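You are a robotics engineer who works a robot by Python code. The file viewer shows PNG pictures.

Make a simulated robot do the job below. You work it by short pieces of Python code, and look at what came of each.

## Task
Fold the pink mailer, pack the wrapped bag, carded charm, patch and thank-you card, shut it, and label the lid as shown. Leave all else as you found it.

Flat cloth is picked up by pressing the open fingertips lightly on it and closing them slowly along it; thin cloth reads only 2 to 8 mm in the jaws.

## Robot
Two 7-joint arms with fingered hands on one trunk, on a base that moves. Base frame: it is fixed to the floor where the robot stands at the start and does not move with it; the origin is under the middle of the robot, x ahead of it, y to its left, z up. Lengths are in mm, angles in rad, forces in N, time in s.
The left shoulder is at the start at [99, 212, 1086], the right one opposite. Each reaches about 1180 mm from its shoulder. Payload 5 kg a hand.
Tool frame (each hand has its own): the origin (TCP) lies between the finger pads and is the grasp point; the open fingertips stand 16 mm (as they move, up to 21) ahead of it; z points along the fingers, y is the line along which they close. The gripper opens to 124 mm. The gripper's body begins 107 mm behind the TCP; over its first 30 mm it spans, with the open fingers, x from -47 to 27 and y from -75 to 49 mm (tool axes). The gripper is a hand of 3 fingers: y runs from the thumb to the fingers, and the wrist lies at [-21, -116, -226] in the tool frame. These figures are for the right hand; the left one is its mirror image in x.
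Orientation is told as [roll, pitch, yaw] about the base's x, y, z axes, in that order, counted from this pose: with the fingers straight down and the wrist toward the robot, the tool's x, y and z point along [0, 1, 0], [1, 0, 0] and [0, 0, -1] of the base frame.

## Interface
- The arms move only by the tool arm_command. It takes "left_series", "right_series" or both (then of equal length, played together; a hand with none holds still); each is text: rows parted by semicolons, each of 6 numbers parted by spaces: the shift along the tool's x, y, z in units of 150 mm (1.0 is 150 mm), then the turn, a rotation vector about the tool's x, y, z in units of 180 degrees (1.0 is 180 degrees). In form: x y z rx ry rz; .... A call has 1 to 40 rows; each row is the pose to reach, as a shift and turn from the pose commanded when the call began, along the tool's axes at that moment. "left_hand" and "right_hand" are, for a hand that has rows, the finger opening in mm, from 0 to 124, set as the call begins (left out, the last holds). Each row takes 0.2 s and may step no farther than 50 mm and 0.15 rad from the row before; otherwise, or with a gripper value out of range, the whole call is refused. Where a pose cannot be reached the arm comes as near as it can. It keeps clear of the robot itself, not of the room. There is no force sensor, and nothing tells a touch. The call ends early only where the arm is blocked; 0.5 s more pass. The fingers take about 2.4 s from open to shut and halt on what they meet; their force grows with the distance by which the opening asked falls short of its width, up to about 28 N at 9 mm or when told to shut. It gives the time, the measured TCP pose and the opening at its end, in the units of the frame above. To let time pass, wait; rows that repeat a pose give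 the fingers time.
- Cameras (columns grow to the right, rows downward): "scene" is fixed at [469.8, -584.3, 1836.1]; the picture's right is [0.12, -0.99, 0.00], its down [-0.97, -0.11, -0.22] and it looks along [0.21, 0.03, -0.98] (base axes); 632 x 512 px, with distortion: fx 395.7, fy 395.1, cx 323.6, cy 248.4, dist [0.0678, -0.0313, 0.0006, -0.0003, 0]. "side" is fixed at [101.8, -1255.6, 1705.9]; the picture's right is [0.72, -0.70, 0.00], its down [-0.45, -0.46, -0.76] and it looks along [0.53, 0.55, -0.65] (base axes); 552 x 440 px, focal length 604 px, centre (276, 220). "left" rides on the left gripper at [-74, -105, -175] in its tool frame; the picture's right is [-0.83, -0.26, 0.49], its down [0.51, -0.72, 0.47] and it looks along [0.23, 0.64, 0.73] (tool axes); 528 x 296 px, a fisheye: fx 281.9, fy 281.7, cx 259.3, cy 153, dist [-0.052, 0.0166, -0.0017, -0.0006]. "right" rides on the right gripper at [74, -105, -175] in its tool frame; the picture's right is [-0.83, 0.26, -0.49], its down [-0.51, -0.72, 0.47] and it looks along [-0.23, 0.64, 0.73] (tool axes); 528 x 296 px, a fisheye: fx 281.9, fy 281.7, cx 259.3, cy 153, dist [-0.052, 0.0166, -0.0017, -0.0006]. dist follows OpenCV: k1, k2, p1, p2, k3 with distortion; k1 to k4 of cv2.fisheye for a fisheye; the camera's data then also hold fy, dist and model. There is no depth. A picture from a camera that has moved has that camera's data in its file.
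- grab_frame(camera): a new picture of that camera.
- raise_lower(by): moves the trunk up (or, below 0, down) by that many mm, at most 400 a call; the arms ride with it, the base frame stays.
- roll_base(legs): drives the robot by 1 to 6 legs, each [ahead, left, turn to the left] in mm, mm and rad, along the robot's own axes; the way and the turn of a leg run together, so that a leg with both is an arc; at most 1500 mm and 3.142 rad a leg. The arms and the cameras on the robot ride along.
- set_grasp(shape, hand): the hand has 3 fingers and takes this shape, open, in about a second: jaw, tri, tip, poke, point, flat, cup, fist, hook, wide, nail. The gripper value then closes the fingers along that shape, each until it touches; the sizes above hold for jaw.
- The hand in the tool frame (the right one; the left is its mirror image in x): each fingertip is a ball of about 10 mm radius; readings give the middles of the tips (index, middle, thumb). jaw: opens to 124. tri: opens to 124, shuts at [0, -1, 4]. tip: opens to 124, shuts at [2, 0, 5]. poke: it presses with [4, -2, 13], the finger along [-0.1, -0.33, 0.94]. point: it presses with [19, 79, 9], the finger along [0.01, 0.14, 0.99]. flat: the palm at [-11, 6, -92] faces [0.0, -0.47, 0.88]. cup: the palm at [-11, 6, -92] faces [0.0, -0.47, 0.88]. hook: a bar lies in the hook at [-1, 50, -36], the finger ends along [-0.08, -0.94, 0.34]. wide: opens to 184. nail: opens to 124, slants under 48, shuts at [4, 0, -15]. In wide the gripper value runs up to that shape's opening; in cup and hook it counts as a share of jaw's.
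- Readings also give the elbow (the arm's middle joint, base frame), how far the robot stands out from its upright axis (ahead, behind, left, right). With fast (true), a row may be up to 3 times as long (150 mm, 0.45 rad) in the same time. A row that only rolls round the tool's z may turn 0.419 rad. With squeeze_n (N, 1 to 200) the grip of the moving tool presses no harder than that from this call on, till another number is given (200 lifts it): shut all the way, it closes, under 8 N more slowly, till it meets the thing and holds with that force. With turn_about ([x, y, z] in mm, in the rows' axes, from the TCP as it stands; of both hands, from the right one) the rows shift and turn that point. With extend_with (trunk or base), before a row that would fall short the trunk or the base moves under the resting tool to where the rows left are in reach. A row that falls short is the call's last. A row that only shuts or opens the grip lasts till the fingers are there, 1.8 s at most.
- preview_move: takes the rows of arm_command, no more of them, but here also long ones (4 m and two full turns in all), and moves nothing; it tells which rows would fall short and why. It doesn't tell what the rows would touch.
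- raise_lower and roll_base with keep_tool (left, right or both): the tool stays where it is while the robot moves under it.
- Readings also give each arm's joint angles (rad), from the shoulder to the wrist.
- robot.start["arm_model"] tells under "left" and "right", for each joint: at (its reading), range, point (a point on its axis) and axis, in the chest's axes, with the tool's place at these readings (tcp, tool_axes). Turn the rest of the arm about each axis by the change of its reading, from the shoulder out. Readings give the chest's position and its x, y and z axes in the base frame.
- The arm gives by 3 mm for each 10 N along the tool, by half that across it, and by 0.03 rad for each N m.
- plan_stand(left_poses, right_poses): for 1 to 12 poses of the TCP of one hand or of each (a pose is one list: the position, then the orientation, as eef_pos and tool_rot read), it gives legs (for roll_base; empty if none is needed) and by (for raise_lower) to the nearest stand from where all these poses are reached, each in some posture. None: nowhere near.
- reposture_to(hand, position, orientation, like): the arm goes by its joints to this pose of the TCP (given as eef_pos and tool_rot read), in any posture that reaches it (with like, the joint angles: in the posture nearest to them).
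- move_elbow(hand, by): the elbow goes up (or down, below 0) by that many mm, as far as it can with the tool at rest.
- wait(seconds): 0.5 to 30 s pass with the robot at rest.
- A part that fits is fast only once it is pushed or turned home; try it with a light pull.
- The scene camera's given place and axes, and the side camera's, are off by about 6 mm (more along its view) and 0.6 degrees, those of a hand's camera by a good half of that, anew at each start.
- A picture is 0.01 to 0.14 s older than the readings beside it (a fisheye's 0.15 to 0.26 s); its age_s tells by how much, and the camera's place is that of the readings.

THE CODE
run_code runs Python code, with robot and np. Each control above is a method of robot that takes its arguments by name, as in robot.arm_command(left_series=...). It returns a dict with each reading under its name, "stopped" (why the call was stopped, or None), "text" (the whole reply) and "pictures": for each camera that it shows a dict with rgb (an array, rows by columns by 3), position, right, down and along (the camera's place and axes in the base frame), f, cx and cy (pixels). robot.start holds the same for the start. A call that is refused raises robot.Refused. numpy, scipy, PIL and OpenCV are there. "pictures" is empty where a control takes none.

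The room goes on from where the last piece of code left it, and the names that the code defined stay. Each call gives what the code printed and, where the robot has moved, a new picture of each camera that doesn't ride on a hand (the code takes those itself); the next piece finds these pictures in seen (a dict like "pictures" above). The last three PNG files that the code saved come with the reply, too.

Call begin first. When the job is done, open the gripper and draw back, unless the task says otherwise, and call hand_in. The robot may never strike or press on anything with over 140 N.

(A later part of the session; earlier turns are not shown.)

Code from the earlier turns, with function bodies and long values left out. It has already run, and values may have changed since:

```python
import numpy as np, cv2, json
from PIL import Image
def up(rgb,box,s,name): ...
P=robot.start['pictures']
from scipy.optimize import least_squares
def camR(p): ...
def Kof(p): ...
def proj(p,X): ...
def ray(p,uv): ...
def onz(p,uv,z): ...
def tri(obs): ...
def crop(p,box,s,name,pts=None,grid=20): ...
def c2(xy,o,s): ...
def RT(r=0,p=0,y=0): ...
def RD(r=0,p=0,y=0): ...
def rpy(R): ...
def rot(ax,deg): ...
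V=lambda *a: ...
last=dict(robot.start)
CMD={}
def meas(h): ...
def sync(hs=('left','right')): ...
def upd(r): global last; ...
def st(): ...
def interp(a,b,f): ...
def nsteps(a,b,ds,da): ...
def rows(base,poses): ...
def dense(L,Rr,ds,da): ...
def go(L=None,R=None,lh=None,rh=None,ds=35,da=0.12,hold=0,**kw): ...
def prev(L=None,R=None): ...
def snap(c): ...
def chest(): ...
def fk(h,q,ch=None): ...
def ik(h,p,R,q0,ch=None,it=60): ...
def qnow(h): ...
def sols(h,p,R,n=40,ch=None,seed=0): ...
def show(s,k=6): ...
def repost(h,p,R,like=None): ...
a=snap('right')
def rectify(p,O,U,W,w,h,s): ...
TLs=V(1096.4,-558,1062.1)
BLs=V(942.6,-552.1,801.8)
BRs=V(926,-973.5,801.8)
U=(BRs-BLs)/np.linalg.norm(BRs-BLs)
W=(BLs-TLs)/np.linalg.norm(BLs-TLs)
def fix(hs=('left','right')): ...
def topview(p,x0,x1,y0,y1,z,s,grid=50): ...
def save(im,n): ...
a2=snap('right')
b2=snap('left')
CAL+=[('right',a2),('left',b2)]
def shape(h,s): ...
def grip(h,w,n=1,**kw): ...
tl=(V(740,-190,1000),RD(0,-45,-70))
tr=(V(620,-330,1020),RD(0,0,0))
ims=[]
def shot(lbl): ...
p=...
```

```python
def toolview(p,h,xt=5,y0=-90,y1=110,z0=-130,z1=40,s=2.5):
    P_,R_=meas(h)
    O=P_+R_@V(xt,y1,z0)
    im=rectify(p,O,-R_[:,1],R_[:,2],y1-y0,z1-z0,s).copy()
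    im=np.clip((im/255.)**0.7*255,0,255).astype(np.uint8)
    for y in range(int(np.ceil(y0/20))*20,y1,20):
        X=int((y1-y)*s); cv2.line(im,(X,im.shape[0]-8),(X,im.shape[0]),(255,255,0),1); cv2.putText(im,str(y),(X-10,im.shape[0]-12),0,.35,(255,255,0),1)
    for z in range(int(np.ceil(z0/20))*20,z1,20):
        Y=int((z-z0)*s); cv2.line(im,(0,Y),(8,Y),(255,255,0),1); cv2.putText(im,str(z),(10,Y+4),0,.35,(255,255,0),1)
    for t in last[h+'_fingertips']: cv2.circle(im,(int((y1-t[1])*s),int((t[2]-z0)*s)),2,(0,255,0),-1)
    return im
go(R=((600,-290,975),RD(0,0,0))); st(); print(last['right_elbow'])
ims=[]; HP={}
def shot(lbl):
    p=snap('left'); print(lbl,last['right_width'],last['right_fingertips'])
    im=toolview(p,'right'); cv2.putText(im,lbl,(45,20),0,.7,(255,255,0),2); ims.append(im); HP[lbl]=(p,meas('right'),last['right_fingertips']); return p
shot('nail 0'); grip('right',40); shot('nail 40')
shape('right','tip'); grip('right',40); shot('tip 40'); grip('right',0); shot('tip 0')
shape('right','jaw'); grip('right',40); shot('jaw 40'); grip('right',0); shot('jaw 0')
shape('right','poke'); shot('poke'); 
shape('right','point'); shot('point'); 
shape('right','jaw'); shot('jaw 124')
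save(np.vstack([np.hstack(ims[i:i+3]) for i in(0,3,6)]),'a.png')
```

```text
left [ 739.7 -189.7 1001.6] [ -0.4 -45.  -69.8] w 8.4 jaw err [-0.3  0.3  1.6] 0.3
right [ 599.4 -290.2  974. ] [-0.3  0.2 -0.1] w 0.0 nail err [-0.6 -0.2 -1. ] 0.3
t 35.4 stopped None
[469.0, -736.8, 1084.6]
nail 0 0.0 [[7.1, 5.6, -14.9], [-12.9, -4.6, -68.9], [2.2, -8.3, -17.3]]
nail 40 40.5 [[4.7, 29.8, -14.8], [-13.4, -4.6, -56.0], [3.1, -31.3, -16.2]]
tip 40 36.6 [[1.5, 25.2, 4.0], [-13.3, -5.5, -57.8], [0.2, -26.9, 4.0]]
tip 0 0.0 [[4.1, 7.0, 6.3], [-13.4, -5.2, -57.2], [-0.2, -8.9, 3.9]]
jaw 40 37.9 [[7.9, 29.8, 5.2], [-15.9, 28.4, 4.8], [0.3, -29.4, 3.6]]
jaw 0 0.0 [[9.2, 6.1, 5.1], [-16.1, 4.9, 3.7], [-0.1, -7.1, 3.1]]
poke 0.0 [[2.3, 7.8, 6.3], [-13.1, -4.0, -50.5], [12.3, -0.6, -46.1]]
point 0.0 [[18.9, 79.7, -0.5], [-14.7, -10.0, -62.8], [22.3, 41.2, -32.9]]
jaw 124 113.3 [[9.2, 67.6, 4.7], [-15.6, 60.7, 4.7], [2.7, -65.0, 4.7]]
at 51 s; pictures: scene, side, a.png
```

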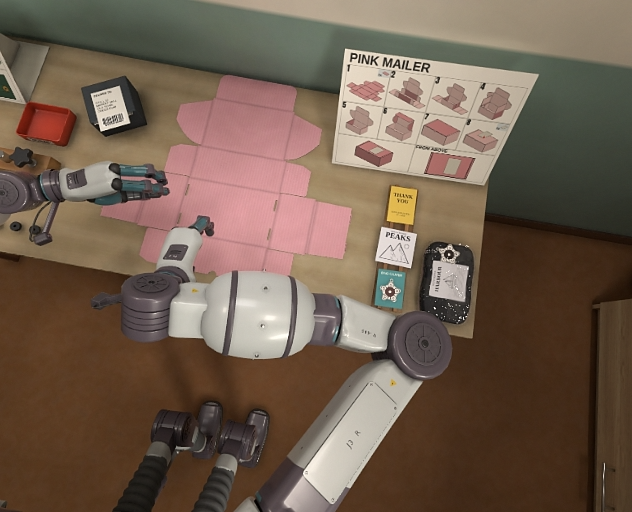

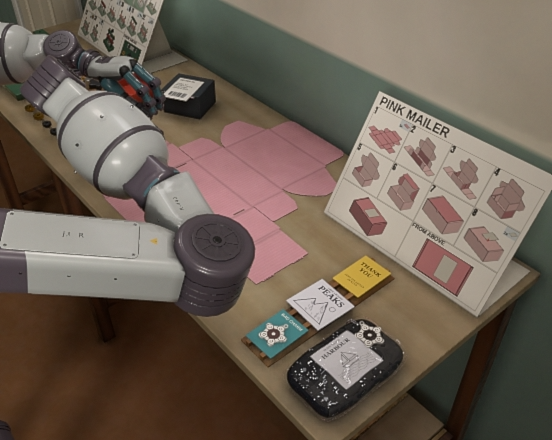

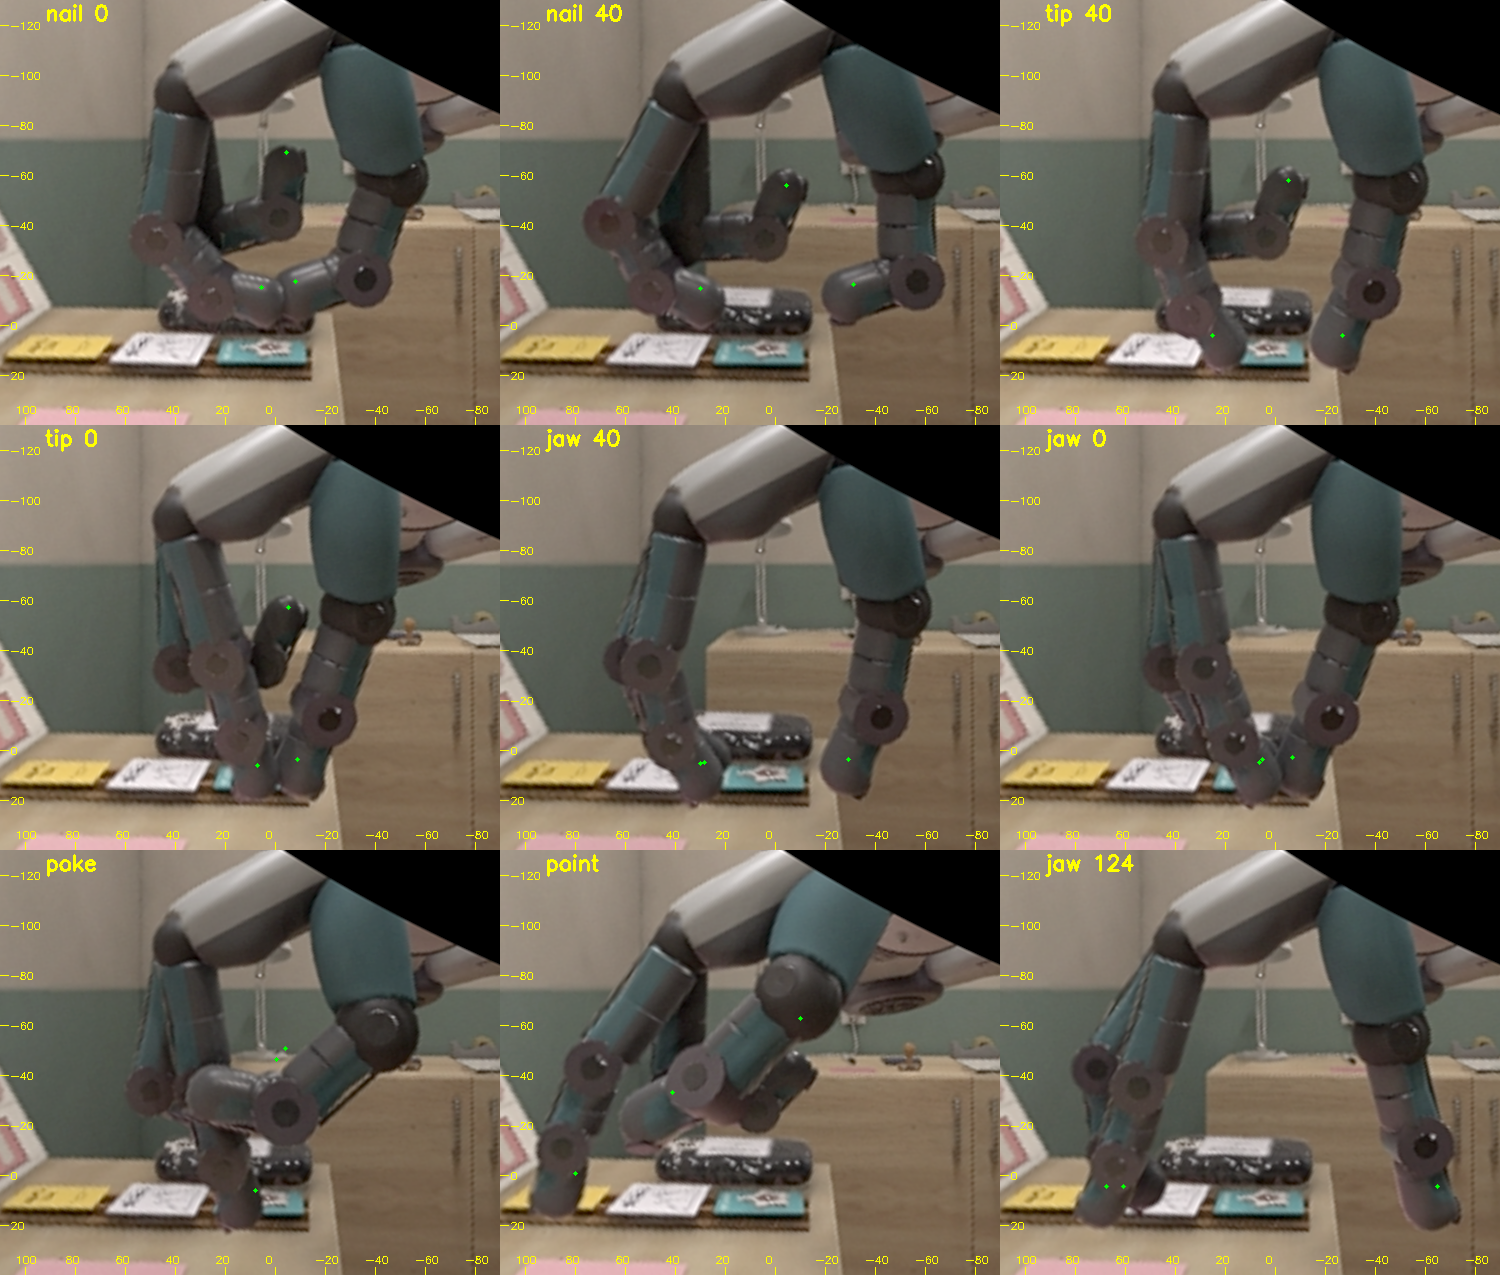

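```python
def chk(h,poses,q=None):
    q=qnow(h) if q is None else q; cur=CMD[h]
    for t in poses:
        t=(np.array(t[0],float),t[1]); n=nsteps(cur,t,40,.15); ok=True
        for j in range(n):
            q,o=ik(h,*interp(cur,t,(j+1)/n),q); ok&=o
        cur=t; f=fk(h,q); print(h,ok,np.round(q,2).tolist(),'elb',f[2][3],'wr',f[2][5])
    return q
PL=[((700,-100,1050),RD(0,-10,-60)),((820,-120,980),RD(0,0,-80)),((640,-120,950),RD(0,-10,-10)),((760,-160,920),RD(0,0,-40)),((680,0,1080),RD(0,0,-30))]
PR=[((640,-480,1050),RD(0,0,40)),((800,-480,980),RD(0,0,80)),((640,-470,950),RD(0,-10,10)),((760,-420,920),RD(0,0,40)),((660,-650,1080),RD(0,0,30))]
grip('right',10)
go(R=PR[0]); 
for i,t in enumerate(PR):
    go(R=t)
    if i==0: go(L=((680,0,1080),RD(0,0,-30)))
    r=upd(robot.wait(seconds=.5)); CAL.append(('right',snap('right'))); print(last['right_elbow'],qnow('right').round(2).tolist())
for t in PL:
    go(L=t); r=upd(robot.wait(seconds=.5)); CAL.append(('left',snap('left'))); print(last['left_elbow'],qnow('left').round(2).tolist())
st()
ims=[topview(p,540,1200,-660,90,803,.5,100) for h,p in CAL]
while len(ims)%4: ims.append(ims[0]*0)
save(np.vstack([np.hstack(ims[i:i+4]) for i in range(0,len(ims),4)]),'a.png')
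```

```text
[287.8, -898.3, 1157.3] [1.76, 1.16, -1.04, 2.2, 1.44, -1.21, 0.26]
[422.6, -798.9, 1104.7] [1.76, 0.8, -1.06, 1.52, 1.79, -1.37, -0.81]
[267.2, -896.3, 1099.4] [1.52, 1.16, -1.08, 2.4, 0.71, -1.22, 1.02]
[382.1, -828.0, 1086.4] [1.66, 0.88, -1.15, 1.9, 1.22, -1.1, 0.21]
[197.9, -931.0, 1182.0] [1.74, 1.36, -0.96, 2.02, 1.59, -1.2, 0.06]
[360.5, 379.1, 1196.9] [2.01, 1.19, -1.37, 2.09, 1.7, -0.88, -0.12]
[483.0, 278.4, 1164.0] [1.94, 0.85, -1.37, 1.58, 1.88, -1.15, -0.7]
[386.9, 361.0, 1150.8] [1.85, 1.1, -1.46, 2.46, 0.63, -1.34, 1.33]
[452.7, 308.5, 1158.0] [1.93, 0.94, -1.51, 1.98, 1.17, -0.96, 0.49]
[303.8, 406.6, 1220.4] [2.13, 1.31, -1.37, 2.18, 1.45, -1.17, 0.44]
left [ 679.2    0.2 1081.9] [  0.1  -0.2 -30.4] w 8.4 jaw err [-0.8  0.2  1.9] 0.4
right [ 661.4 -648.8 1078.8] [ 0.3 -0.1 29.9] w 9.5 jaw err [ 1.4  1.2 -1.2] 0.3
t 85.3 stopped None
at 85 s; pictures: scene, side, a.png
```

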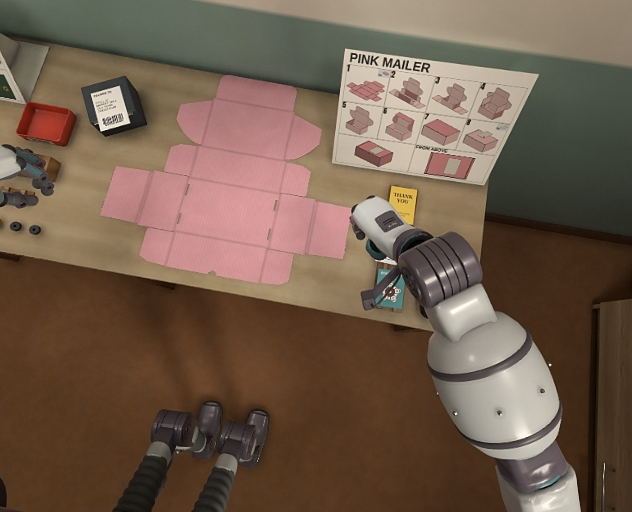

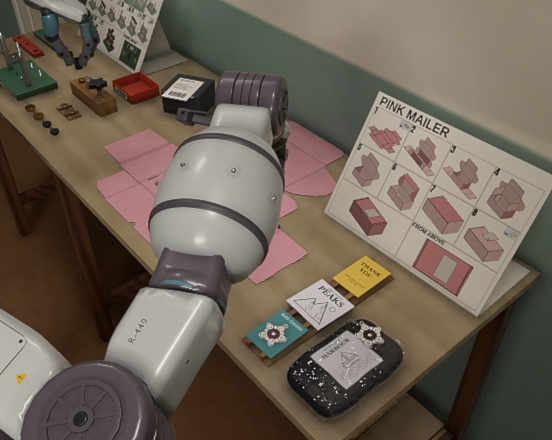

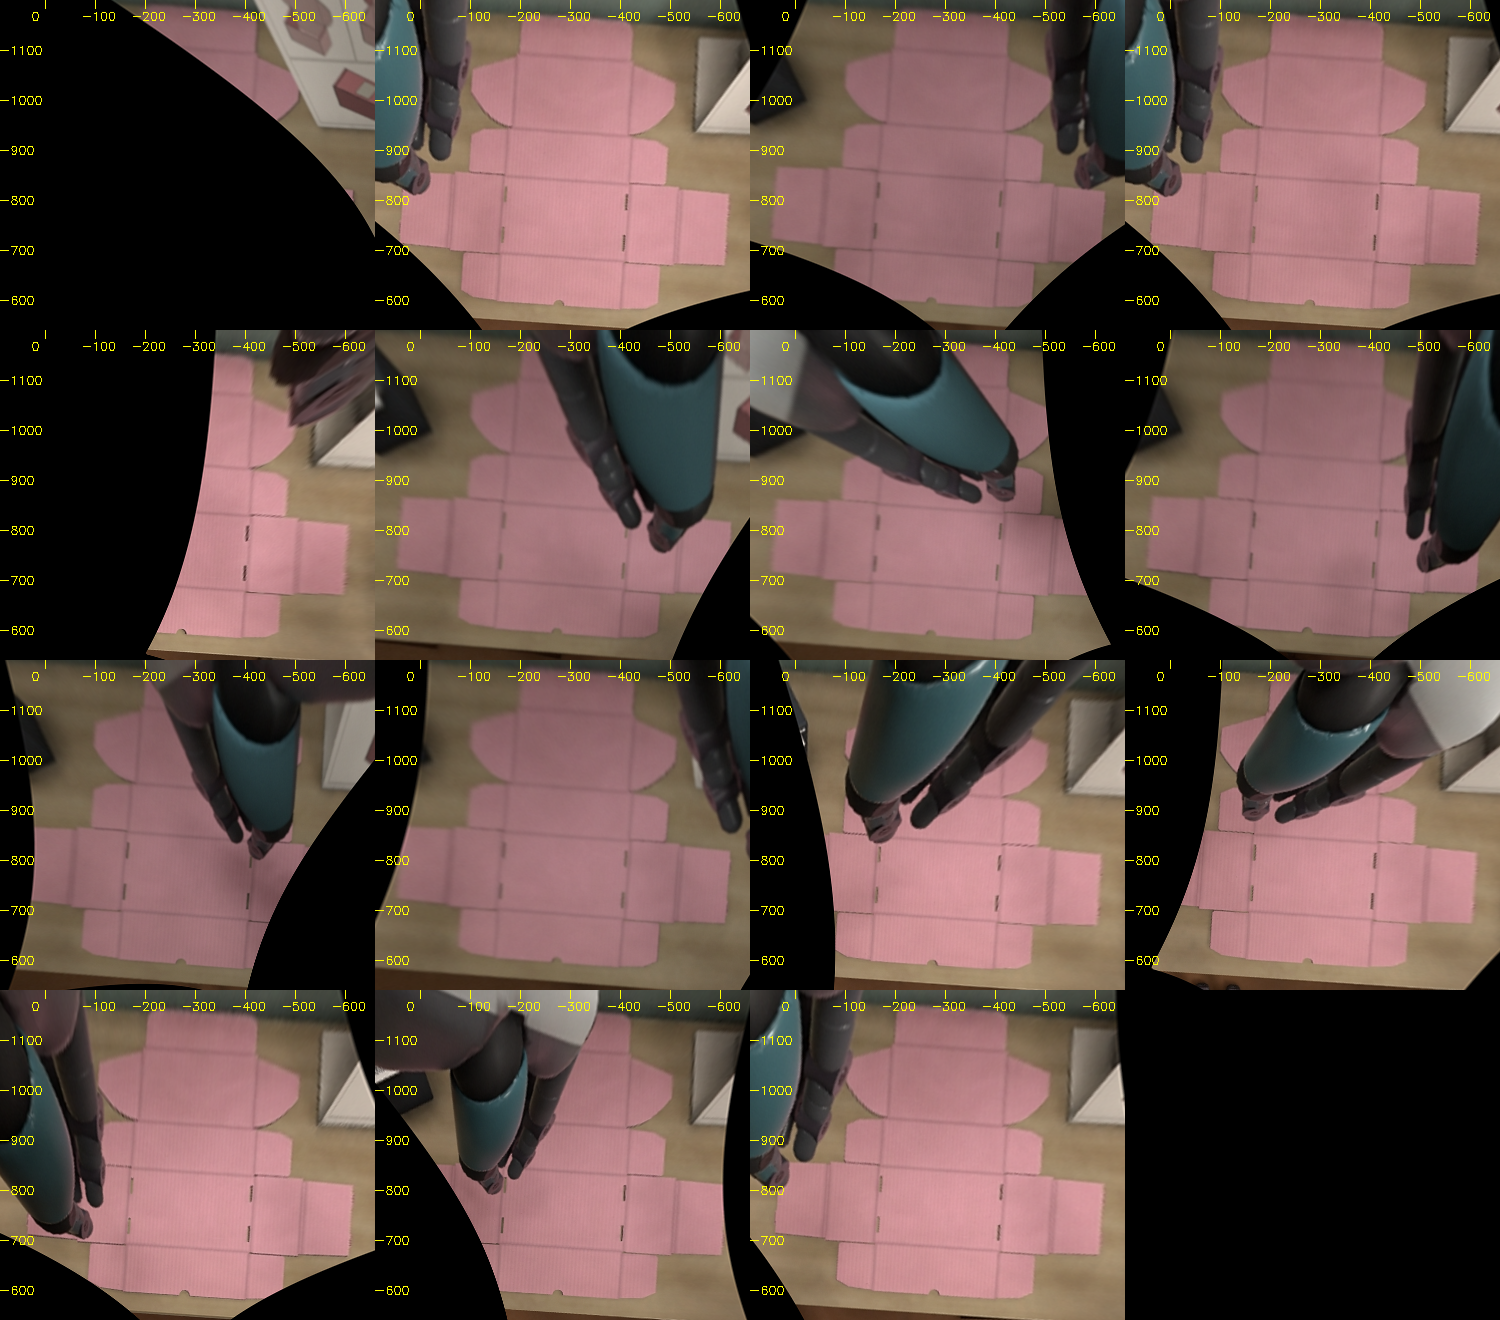

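```python
ALL=CAL[1:]+[('left',P['left']),('right',P['right']),('scene',P['scene']),('side',P['side'])]
def tv(p,z=803): return rectify(p,V(1200,90,z),V(0,-1,0),V(-1,0,0),750,660,1)
def feat(im):
    f=im.astype(np.float32); return cv2.GaussianBlur(f[...,0],(0,0),1.2)
TV=[tv(p) for h,p in ALL]
ref=feat(TV[4*0+1]) # right, sees nearly all
refs=feat(tv(P['scene']))
F0=[(696,-154),(679,-411),(856,-165),(838,-418),(951,-177),(934,-420),(1100,-193),(1086,-422),(860,38),(717,46),(818,-619),(673,-609),(600,-274),(820,-168),(738,-161),(803,-412),(720,-406),(606,-100),(590,-455),(700,-82),(672,-478),(860,-97),(834,-492),(945,-115),(920,-485),(1050,-103),(1015,-510),(860,-68),(705,-57),(830,-520),(672,-510)]
obs=[]
for j,(x,y) in enumerate(F0):
    u,v=int(90-y),int(1200-x); r=22; T=refs[v-r:v+r+1,u-r:u+r+1]
    for i,(h,p) in enumerate(ALL):
        g=feat(TV[i]); m=14; Wd=g[v-r-m:v+r+m+1,u-r-m:u+r+m+1]
        if Wd.shape!=(2*(r+m)+1,)*2 or Wd.min()<25: continue
        c=cv2.matchTemplate(Wd,T,cv2.TM_CCOEFF_NORMED); _,mx,_,(a_,b_)=cv2.minMaxLoc(c)
        if mx<.8 or not(0<a_<2*m and 0<b_<2*m): continue
        dx=(c[b_,a_-1]-c[b_,a_+1])/(2*(c[b_,a_-1]-2*mx+c[b_,a_+1])); dy=(c[b_-1,a_]-c[b_+1,a_])/(2*(c[b_-1,a_]-2*mx+c[b_+1,a_]))
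        X=V(1200-(v+.5+b_-m+dy),90-(u+.5+a_-m+dx),803); obs.append((i,j,proj(p,X)[0]))
print(len(obs))
names=['left','right','scene','side']
def adj(p,d):
    q=dict(p); R=camR(p); q['position']=p['position']+R.T@d[:3]; R2=cv2.Rodrigues(np.array(d[3:6],float))[0]@R
    q['right'],q['down'],q['along']=R2; return q
nI=len(ALL); nF=len(F0)
byI={i:([j for ii,j,_ in obs if ii==i],np.array([uv for ii,j,uv in obs if ii==i])) for i in range(nI)}
def res(x):
    cm=x[:24].reshape(4,6); z=x[24]; X=np.c_[x[25:25+2*nF].reshape(-1,2),np.full(nF,z)]; pe=x[25+2*nF:].reshape(nI,6); out=[]
    for i,(h,p) in enumerate(ALL):
        js,uv=byI[i]
        if len(js): out.append(((proj(adj(p,cm[names.index(h)]+pe[i]),X[js])-uv)/.4).ravel())
        out.append(pe[i]/(V(.7,.7,.7,.003,.003,.003) if h in('left','right') else 1e-4))
    for k in range(4): out.append(cm[k]/(V(3,3,3,.005,.005,.005) if k<2 else V(5,5,9,.009,.009,.009)))
    out.append((X[:,:2]-np.array(F0)).ravel()/50)
    return np.concatenate(out)
x0=np.r_[np.zeros(24),803,np.array(F0,float).ravel(),np.zeros(nI*6)]
xs=np.r_[np.tile([1,1,1,.002,.002,.002],4),1,np.ones(2*nF),np.tile([1,1,1,.002,.002,.002],nI)]
sol=least_squares(res,x0,x_scale=xs,loss='soft_l1',max_nfev=25)
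x=sol.x; CM=dict(zip(names,x[:24].reshape(4,6))); print('z',x[24],np.sqrt(np.mean(sol.fun**2)))
for k in names: print(k,CM[k][:3],np.degrees(CM[k][3:]).round(2).tolist())
print((x[25:25+2*nF].reshape(-1,2)-np.array(F0)).T)
```

```text
388
z 801.8161065387653 0.4384588991387064
left [-2.5 -1.7  0.5] [-0.22, 0.04, -0.06]
right [-0.2  6.6  2.5] [-0.28, -0.02, 0.21]
scene [-0.6  5.1  7.8] [-0.23, -0.2, -0.17]
side [-0.7  0.4  5.6] [0.05, -0.09, 0.34]
[[ 0.4 -0.5 -0.7 -1.1 -0.6 -1.4 -1.2 -1.6  0.3  1.3 -1.5 -0.8  0.6 -0.8  0.9 -1.5 -0.6  1.3 -0.2  0.7 -0.7  0.  -1.3 -0.5 -1.4 -1.9 -2.1  0.3  1.1
  -0.9 -0.7]
 [-6.8 -4.5 -6.6 -4.8 -7.3 -5.1 -6.8 -6.  -8.8 -8.8 -4.  -3.3 -6.1 -7.  -7.2 -5.2 -4.8 -8.  -3.7 -7.3 -4.3 -7.6 -4.6 -7.3 -5.1 -7.2 -4.7 -7.4 -7.3
  -4.3 -4. ]]
at 85 s; pictures: none, as the robot has not moved
```

```python
def cal(p,n): 
    q=adj(p,CM[n]); q['name']=n; return q
_snap=snap
def snap(c): return cal(_snap(c),c)
PE=x[25+2*nF:].reshape(nI,6)
ALLc=[adj(p,CM[h]+PE[i]) for i,(h,p) in enumerate(ALL)]
XF=x[25:25+2*nF].reshape(-1,2)
cen=XF[:4].mean(0); d=(XF[0]+XF[2]-XF[1]-XF[3]); yaw0=-np.degrees(np.arctan2(d[0],d[1])); print(cen,yaw0)
def boxview(p,c,yaw,z,x0,x1,y0,y1,s,grid=20):
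    Rz=rot('z',yaw); im=rectify(p,V(c[0],c[1],z)+Rz@V(x1,y1,0),-Rz[:,1],-Rz[:,0],y1-y0,x1-x0,s).copy()
    return im
def ticks(im,x0,x1,y0,y1,s,grid=20):
    for y in range(int(np.ceil(y0/grid))*grid,int(y1),grid):
        X=int((y1-y)*s); cv2.line(im,(X,0),(X,8),(255,255,0),1); cv2.putText(im,str(y),(X-12,20),0,.35,(255,255,0),1)
    for x in range(int(np.ceil(x0/grid))*grid,int(x1),grid):
        Y=int((x1-x)*s); cv2.line(im,(0,Y),(8,Y),(255,255,0),1); cv2.putText(im,str(x),(10,Y+4),0,.35,(255,255,0),1)
    return im
bx=(-200,420,-350,350)
st_=np.array([boxview(ALLc[i],cen,yaw0,801.8,*bx,2) for i in (0,2,9,10,11,12,13,14)]).astype(float)
ok=(st_[...,0]>100)&(st_[...,0]>st_[...,2]*1.05)
avg=(st_*ok[...,None]).sum(0)/np.maximum(ok.sum(0),1)[...,None]
save(ticks(avg.astype(np.uint8),*bx,2),'a.png')
```

```text
[ 766.8 -292.7] -4.113573969698987
at 85 s; pictures: a.png
```

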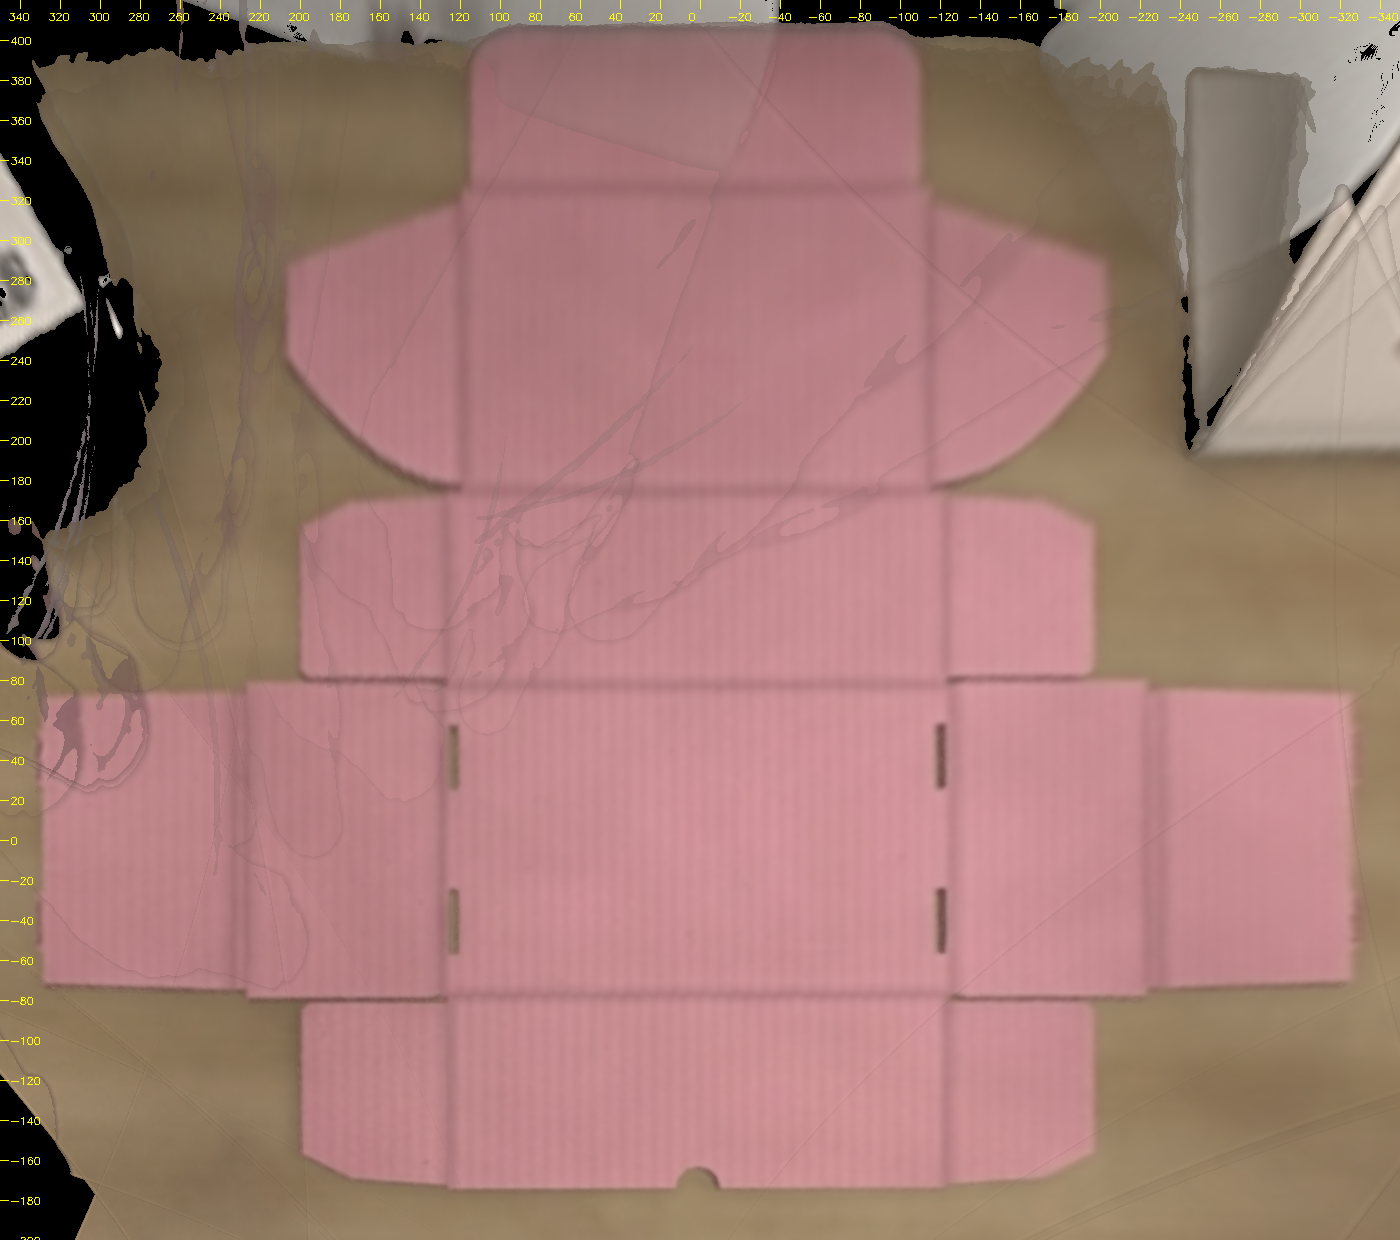

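```python
TH=2.0; ZT=799.8
BOX=dict(c=V(*cen,801.0)+rot('z',yaw0)@V(.5,1.2,0),yaw=yaw0,rx=0.,ry=0.)
def mir(P_): return [(a,-b) for a,b in P_]
PAN={} # name:(parent,hinge point,axis,polygon)
PAN['floor']=(None,None,None,[(-77.5,-126.5),(77.5,-126.5),(77.5,126.5),(-77.5,126.5)])
PAN['F']=('floor',(-77.5,0),(0,1),[(-77.5,-122.5),(-77.5,122.5),(-174.5,122.5),(-174.5,11),(-167,8),(-163.5,0),(-167,-8),(-174.5,-11),(-174.5,-122.5)])
PAN['B']=('floor',(77.5,0),(0,-1),[(77.5,-122.5),(77.5,122.5),(174.5,122.5),(174.5,-122.5)])
PAN['lid']=('B',(174.5,0),(0,-1),[(174.5,-116.5),(174.5,116.5),(326,116.5),(326,-116.5)])
PAN['tuck']=('lid',(326,0),(0,-1),[(326,-112),(326,112),(388,112),(400,107),(405,95),(405,-95),(400,-107),(388,-112)])
for sn,sg in(('L',1),('R',-1)):
    m=(lambda P_:P_) if sg>0 else mir
    PAN['eF'+sn]=('F',(0,122.5*sg),(sg,0),m([(-82,122.5),(-82,198),(-156,198),(-168.5,172),(-172,122.5)]))
    PAN['eB'+sn]=('B',(0,122.5*sg),(sg,0),m([(82,122.5),(82,198),(156,198),(168.5,172),(172,122.5)]))
    PAN['d'+sn]=('lid',(0,116.5*sg),(sg,0),m([(177,116.5),(180,134),(190,155),(208,176),(225,192),(243,205),(288,205),(318,116.5)]))
    PAN['o'+sn]=('floor',(0,126.5*sg),(sg,0),m([(-79,126.5),(79,126.5),(79,223.5),(-79,223.5)]))
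    PAN['r'+sn]=('o'+sn,(0,223.5*sg),(sg,0),m([(-75,223.5),(75,223.5),(75,231),(-75,231)]))
    PAN['i'+sn]=('r'+sn,(0,231*sg),(sg,0),m([(-75,231),(75,231),(72,326),(-72,326)]))
ANG={k:0. for k in PAN if k!='floor'}
def boxR(b=None):
    b=b or BOX; return rot('z',b['yaw'])@rot('y',b['ry'])@rot('x',b['rx'])
def panT(n,A=None,b=None):
    A=A or ANG; b=b or BOX
    if n=='floor': return boxR(b),b['c']
    par,hp,ax,_=PAN[n]; R,t=panT(par,A,b); Rh=cv2.Rodrigues(V(*ax,0)*np.radians(A[n]))[0]; hp=V(*hp,0)
    return R@Rh,t+R@(hp-Rh@hp)
def pp(n,x,y,z=0,A=None,b=None):
    R,t=panT(n,A,b); return R@V(x,y,z)+t
def B(x,y,z): return BOX['c']+rot('z',BOX['yaw'])@V(x,y,z)-V(0,0,BOX['c'][2]-ZT)  # z above the table
def toB(X): return rot('z',-BOX['yaw'])@(np.array(X,float)-V(*BOX['c'][:2],ZT))
def RB(r=0,p=0,y=0): return RD(r,p,y+BOX['yaw'])
def over(p,box=None,s=2.5,name=None,A=None,b=None,only=None,gam=1,wire=True):
    h,w=p['rgb'].shape[:2]; box=box or (0,0,w,h); im=crop(p,box,s,None)
    if gam!=1: im=((im/255.)**gam*255).astype(np.uint8)
    for n in (only or PAN) if wire else []:
        R,t=panT(n,A,b); Q=np.array(PAN[n][3],float); Q=np.vstack([np.linspace(Q[i],Q[(i+1)%len(Q)],6) for i in range(len(Q))])
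        X=np.c_[Q,np.zeros(len(Q))]@R.T+t
        if ((X-p['position'])@p['along']).min()<10: continue
        uv=(proj(p,X)-np.array(box[:2])+.5)*s
        cv2.polylines(im,[np.round(uv*4).astype(np.int32)],True,(0,255,0),1,cv2.LINE_AA,2)
    if name: save(im,name)
    return im
over(cal(seen['scene'],'scene'),(80,60,380,300),4,'a.png')
def toolview2(p,pose,tips,xt,y0,y1,z0,z1,s):
    P_,R_=pose; im=rectify(p,P_+R_@V(xt,y1,z0),-R_[:,1],R_[:,2],y1-y0,z1-z0,s).copy()
    im=np.clip((im/255.)**0.6*255,0,255).astype(np.uint8)
    for y in range(int(np.ceil(y0/10))*10,y1,10):
        X=int((y1-y)*s); cv2.line(im,(X,im.shape[0]-8),(X,im.shape[0]),(255,255,0),1); cv2.putText(im,str(y),(X-10,im.shape[0]-12),0,.35,(255,255,0),1)
    for z in range(int(np.ceil(z0/10))*10,z1,10):
        Y=int((z-z0)*s); cv2.line(im,(0,Y),(8,Y),(255,255,0),1); cv2.putText(im,str(z),(10,Y+4),0,.35,(255,255,0),1)
    for t in tips: cv2.circle(im,(int((y1-t[1])*s),int((t[2]-z0)*s)),int(10*s),(0,255,0),1)
    return im
save(np.vstack([toolview2(cal(HP[k][0],'left'),HP[k][1],HP[k][2],3,-80,80,z0,z0+55,8) for k,z0 in(('nail 40',-40),('tip 40',-25))]),'b.png')
```

```text
at 85 s; pictures: a.png, b.png
```

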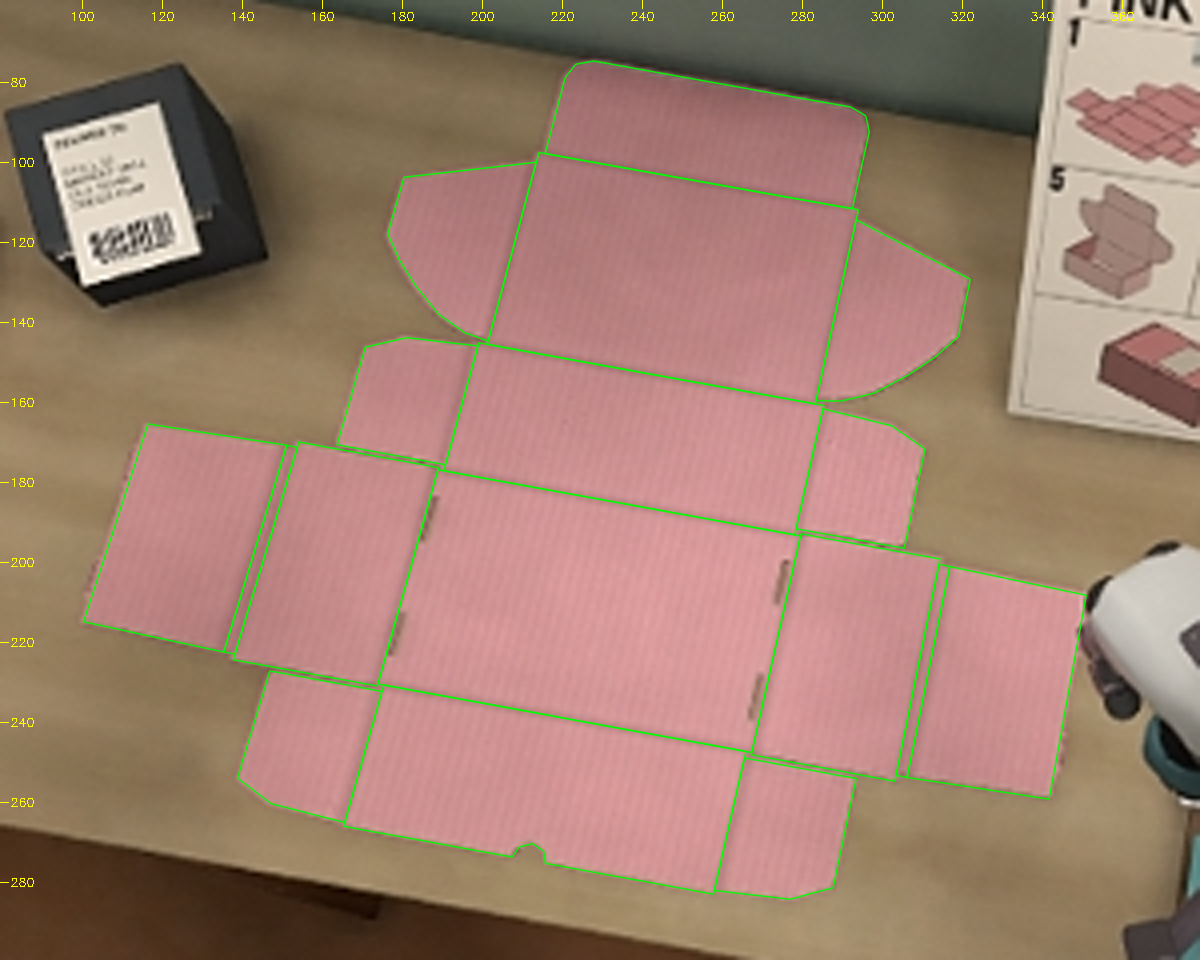

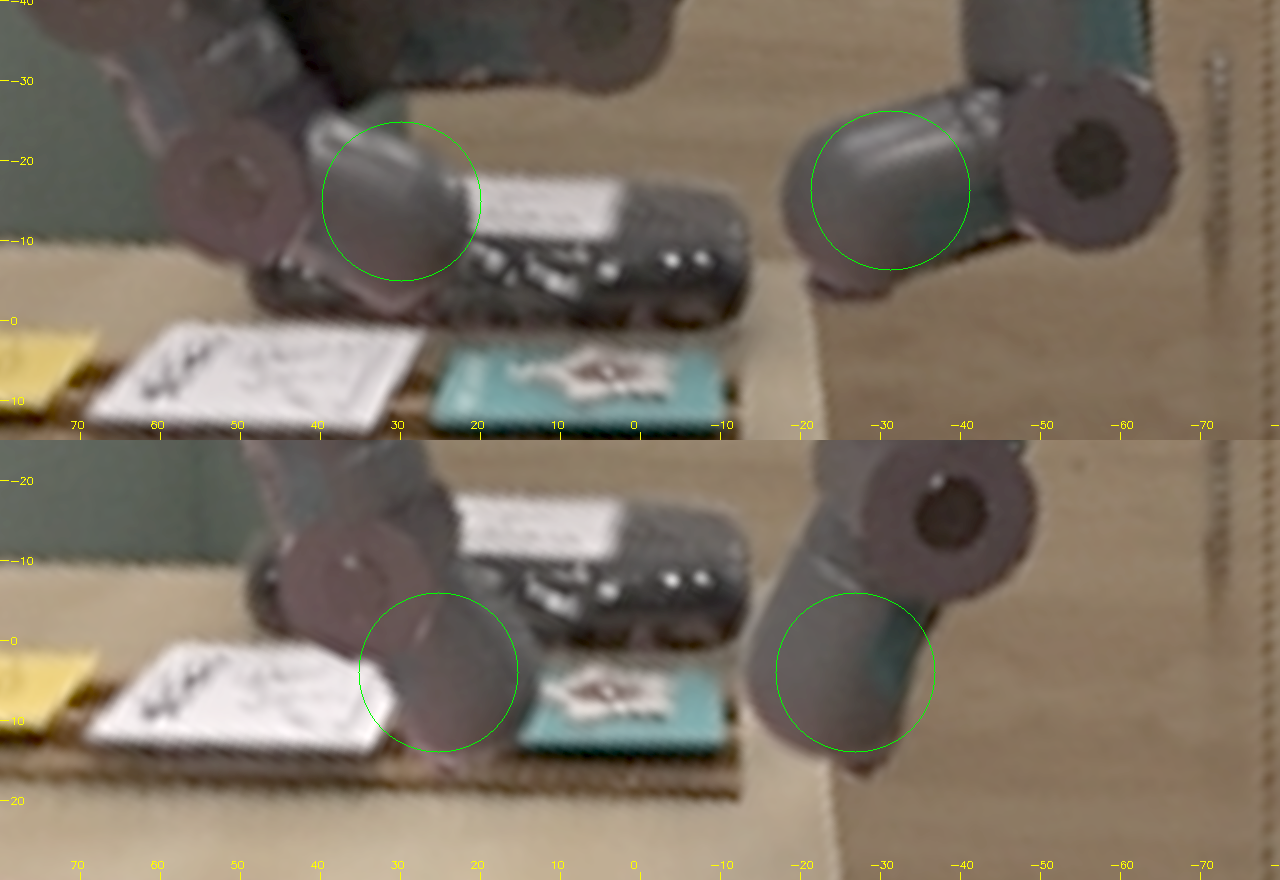

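```python
def tips(h):
    p,R=meas(h); return np.array([p+R@np.array(t) for t in last[h+'_fingertips']])
def one(h,t,**kw): 
    if 'w' in kw: kw['lh' if h=='left' else 'rh']=kw.pop('w')
    return go(**{'L' if h=='left' else 'R':t},**kw)
def dmove(h,d,**kw): return one(h,(CMD[h][0]+np.array(d,float),CMD[h][1]),**kw)
r=upd(robot.move_elbow(hand='right',by=150)); print(last['right_elbow'],qnow('right').round(2).tolist()); sync(['right'])
go(L=[(B(20,110,120),RB(0,0,-80)),(B(20,95,40),RB(0,0,-80))],lh=10); fix(['left']); st()
for z in (24,20,18,16,15,14,13):
    go(L=(B(20,95,z),RB(0,0,-80)),ds=8); print(z,toB(meas('left')[0]),last['left_fingertips'],tips('left')[:,2])
print(last['left_elbow'])
```

```text
[178.1, -926.5, 1290.5] [2.94, 1.35, -2.31, 2.02, 1.75, -0.94, 0.03]
left [ 795.3 -197.7  841.9] [ -0.1   0.  -84.2] w 8.4 jaw err [1.2 0.5 2.1] 0.1
right [ 661.6 -649.3 1078.7] [ 0.3  0.1 30. ] w 9.5 jaw err [ 0.3 -0.4 -0.1] 0.2
t 92.0 stopped None
24 [21.  95.2 23.7] [[-7.5, 13.7, 5.0], [14.7, 14.9, 5.8], [0.2, -15.3, 2.9]] [818.5 817.7 820.6]
20 [21.2 95.3 20.1] [[-7.5, 13.7, 5.0], [14.7, 14.9, 5.8], [0.2, -15.3, 2.9]] [814.9 814.1 817. ]
18 [21.2 95.1 19.9] [[-7.5, 13.7, 5.0], [14.7, 14.9, 5.8], [0.5, -15.8, 4.5]] [814.7 813.9 815.2]
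16 [21.5 95.3 19.8] [[-7.5, 13.7, 5.0], [14.7, 14.9, 5.8], [0.7, -15.8, 2.6]] [814.6 813.8 817. ]
15 [21.4 94.9 19.7] [[-7.5, 13.7, 5.0], [14.7, 14.9, 5.8], [0.7, -15.8, 2.6]] [814.5 813.7 816.9]
14 [20.6 94.4 20.4] [[-7.9, 14.8, 3.9], [14.7, 14.9, 5.8], [0.3, -14.5, 3.3]] [816.3 814.4 816.9]
13 [22.2 94.6 19.7] [[-7.4, 13.5, 5.3], [14.7, 14.9, 5.8], [0.0, -15.8, 2.3]] [814.2 813.7 817.2]
[503.5, 238.1, 1099.0]
at 96 s; pictures: scene, side
```

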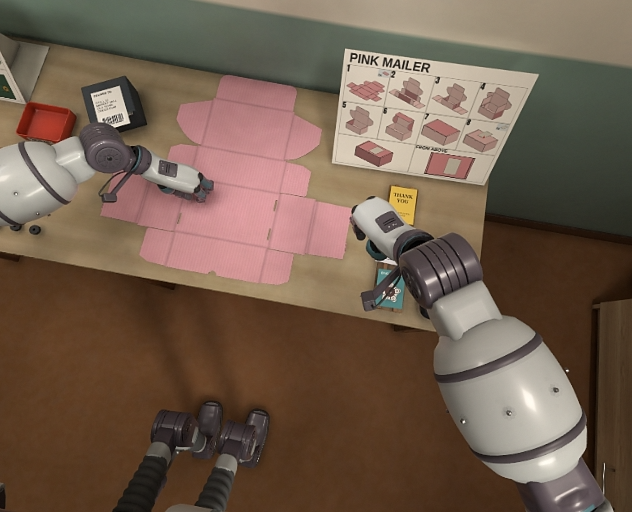

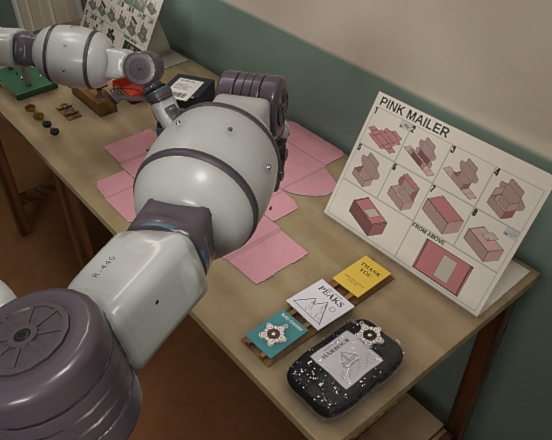

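```python
go(L=(B(20,95,16),RB(0,0,-80)),ds=8)
shape('right','nail'); grip('right',40)
Rn=RB(0,-7,4)
def at(pt,tool,R): return (np.array(pt,float)-R@np.array(tool,float),R)
NT=V(3,-21,-3)
chk('right',[at(B(-183,-80,100),NT,Rn),at(B(-183,-80,10),NT,Rn)])
go(R=[at(B(-183,-80,120),NT,Rn),at(B(-183,-80,15),NT,Rn)]); fix(['right']); st(); print(last['right_elbow'],qnow('right').round(2).tolist(),last['right_fingertips'])
for z in (5,2,0,-1.5):
    go(R=at(B(-183,-80,z),NT,Rn),ds=6); p_,R_=meas('right'); print(z,toB(p_+R_@NT),last['right_fingertips'])
l=snap('left'); r_=snap('right'); over(l,None,2.5,'a.png',wire=False); over(r_,None,2.5,'b.png',wire=False)
```

```text
right True [2.42, 0.72, -2.22, 2.45, 0.59, -1.29, 1.94] elb [ 445.6 -777.5 1309.1] wr [ 457.7 -382.3 1109.1]
right True [2.25, 0.68, -2.29, 2.37, 0.39, -1.29, 2.02] elb [ 470.6 -762.8 1245.6] wr [ 457.7 -382.3 1019.1]
left [ 795.9 -198.9  820.1] [  0.2   0.2 -84.3] w 9.6 jaw err [ 1.8 -0.7  4.3] 0.3
right [ 599.5 -359.6  814.6] [ 0.3 -6.7 -0.5] w 40.3 nail err [-0.8  1.6  0.2] 0.5
t 103.8 stopped None
[444.2, -794.3, 1186.7] [2.1, 0.77, -2.08, 2.38, 0.41, -1.36, 1.85] [[4.4, 30.1, -14.1], [-13.3, -4.4, -55.7], [2.7, -31.5, -15.8]]
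5 [-183.3  -76.1    5.2] [[4.4, 30.1, -14.1], [-13.3, -4.4, -55.7], [2.7, -31.5, -15.8]]
2 [-183.2  -76.3    2.2] [[4.4, 30.1, -14.1], [-13.3, -4.4, -55.7], [2.7, -31.5, -15.8]]
0 [-182.6  -75.6    0.5] [[4.4, 30.1, -14.1], [-13.3, -4.4, -55.7], [2.7, -31.5, -15.8]]
-1.5 [-182.1  -77.2   -0.6] [[4.4, 30.1, -14.1], [-13.3, -4.4, -55.7], [2.7, -31.5, -15.8]]
at 107 s; pictures: scene, side, a.png, b.png
```

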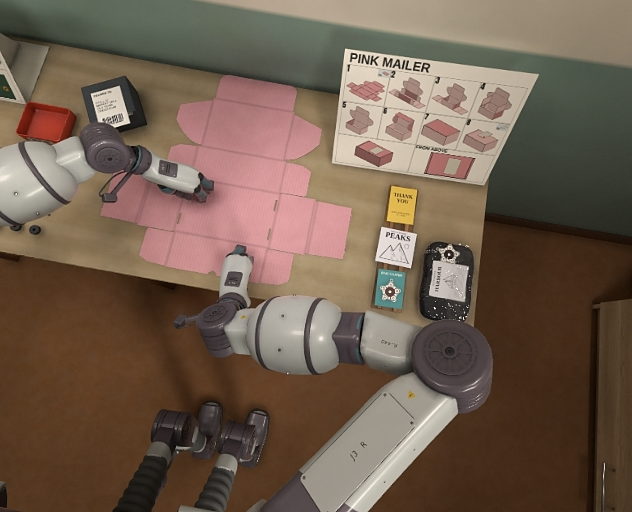

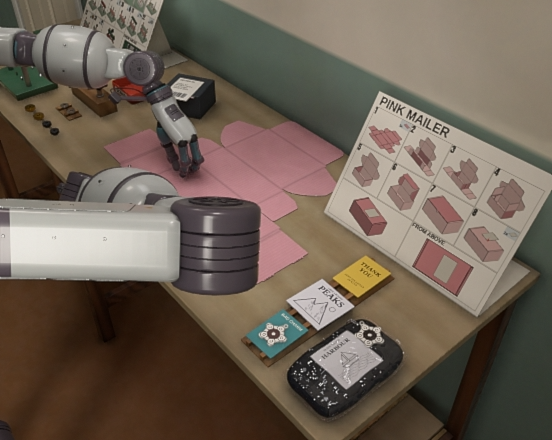

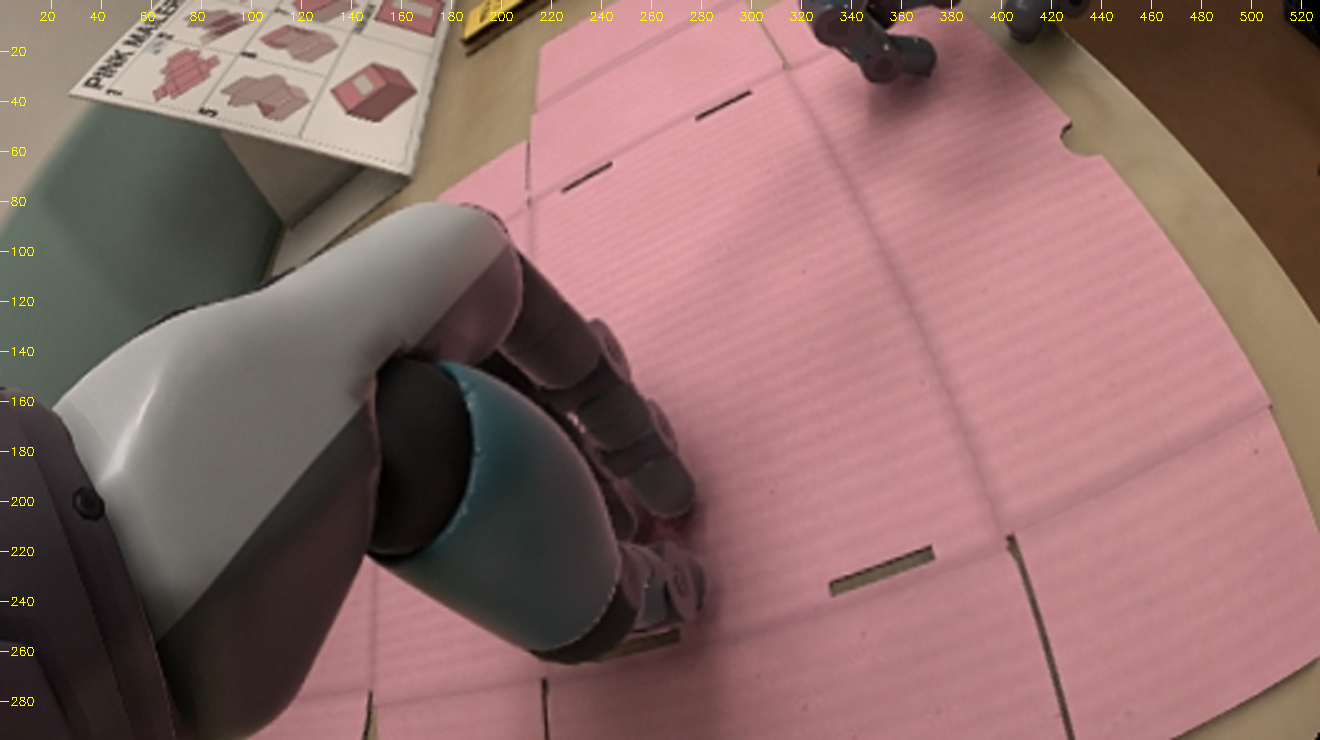

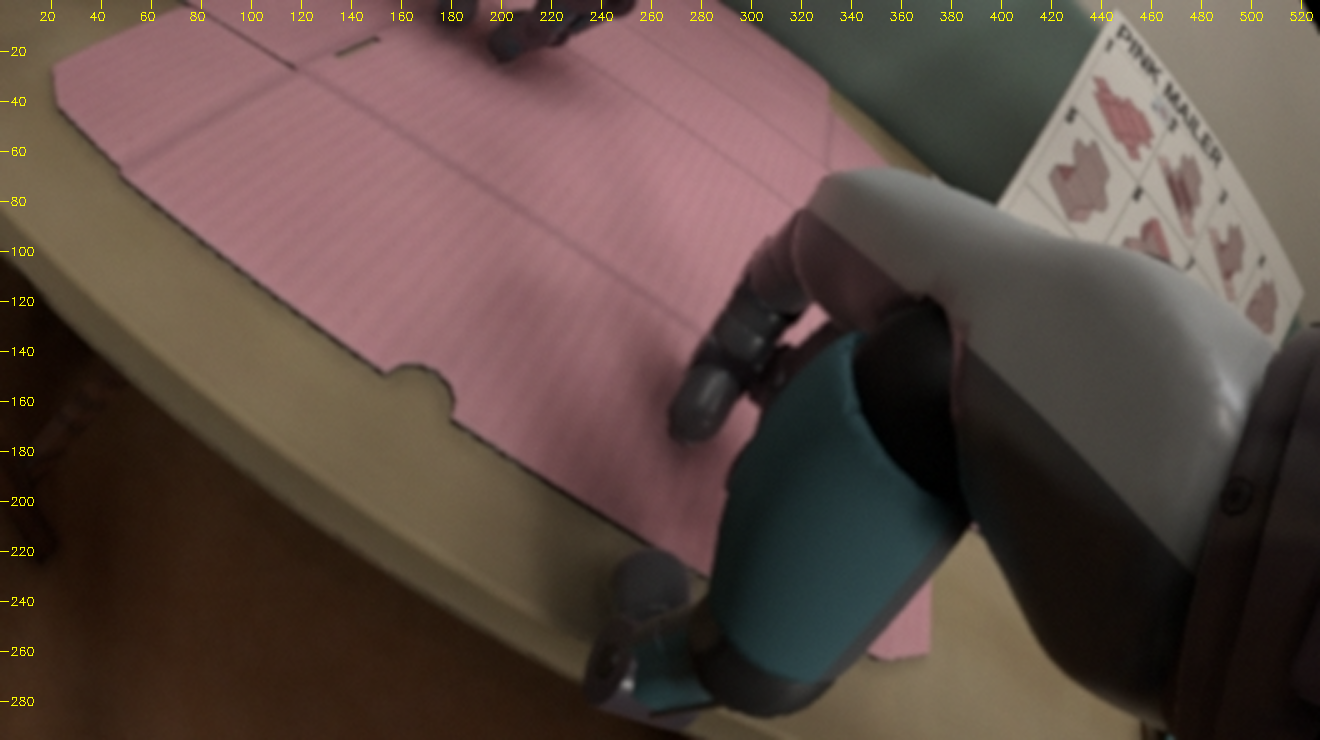

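```python
def rep(h,tool): 
    p_,R_=meas(h); print(h,toB(p_+R_@tool),'cmd',toB(CMD[h][0]+CMD[h][1]@tool),last[h+'_width'],last[h+'_fingertips'])
def two(n1='a.png',n2='b.png',wire=False,gam=.85):
    global l,r_
    l=snap('left'); r_=snap('right'); over(l,None,2.2,n1,wire=wire,gam=gam); over(r_,None,2.2,n2,wire=wire,gam=gam)
for xx in (-178,-175,-173,-171):
    go(R=at(B(xx,-80,-2),NT,Rn),ds=3); rep('right',NT)
for xx,z in ((-171,2),(-171,6),(-170.5,12)):
    go(R=at(B(xx,-80,z),NT,Rn),ds=3); rep('right',NT)
two()
```

```text
right [-179.1  -76.3   -0.6] cmd [-178.  -80.   -2.] 40.3 [[4.4, 30.1, -14.1], [-13.3, -4.4, -55.7], [2.7, -31.5, -15.8]]
right [-175.1  -77.1   -2.2] cmd [-175.  -80.   -2.] 39.9 [[4.4, 30.1, -14.1], [-13.3, -4.4, -55.7], [2.7, -31.2, -16.8]]
right [-173.   -75.7   -1.5] cmd [-173.  -80.   -2.] 39.8 [[4.4, 30.1, -14.1], [-13.3, -4.4, -55.7], [3.2, -31.0, -15.6]]
right [-172.4  -76.8   -0.9] cmd [-171.  -80.   -2.] 39.9 [[4.4, 30.1, -14.1], [-13.3, -4.4, -55.7], [3.2, -31.0, -15.6]]
right [-170.5  -75.6    1.5] cmd [-171.  -80.    2.] 40.0 [[4.4, 30.1, -14.1], [-13.3, -4.4, -55.7], [1.9, -31.0, -15.8]]
right [-169.1  -77.4    6.4] cmd [-171.  -80.    6.] 40.0 [[4.4, 30.1, -14.1], [-13.3, -4.4, -55.7], [2.2, -30.5, -16.9]]
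right [-170.3  -75.6   11.5] cmd [-170.5  -80.    12. ] 40.0 [[4.4, 30.1, -14.1], [-13.3, -4.4, -55.7], [2.2, -30.5, -16.9]]
at 112 s; pictures: scene, side, a.png, b.png
```

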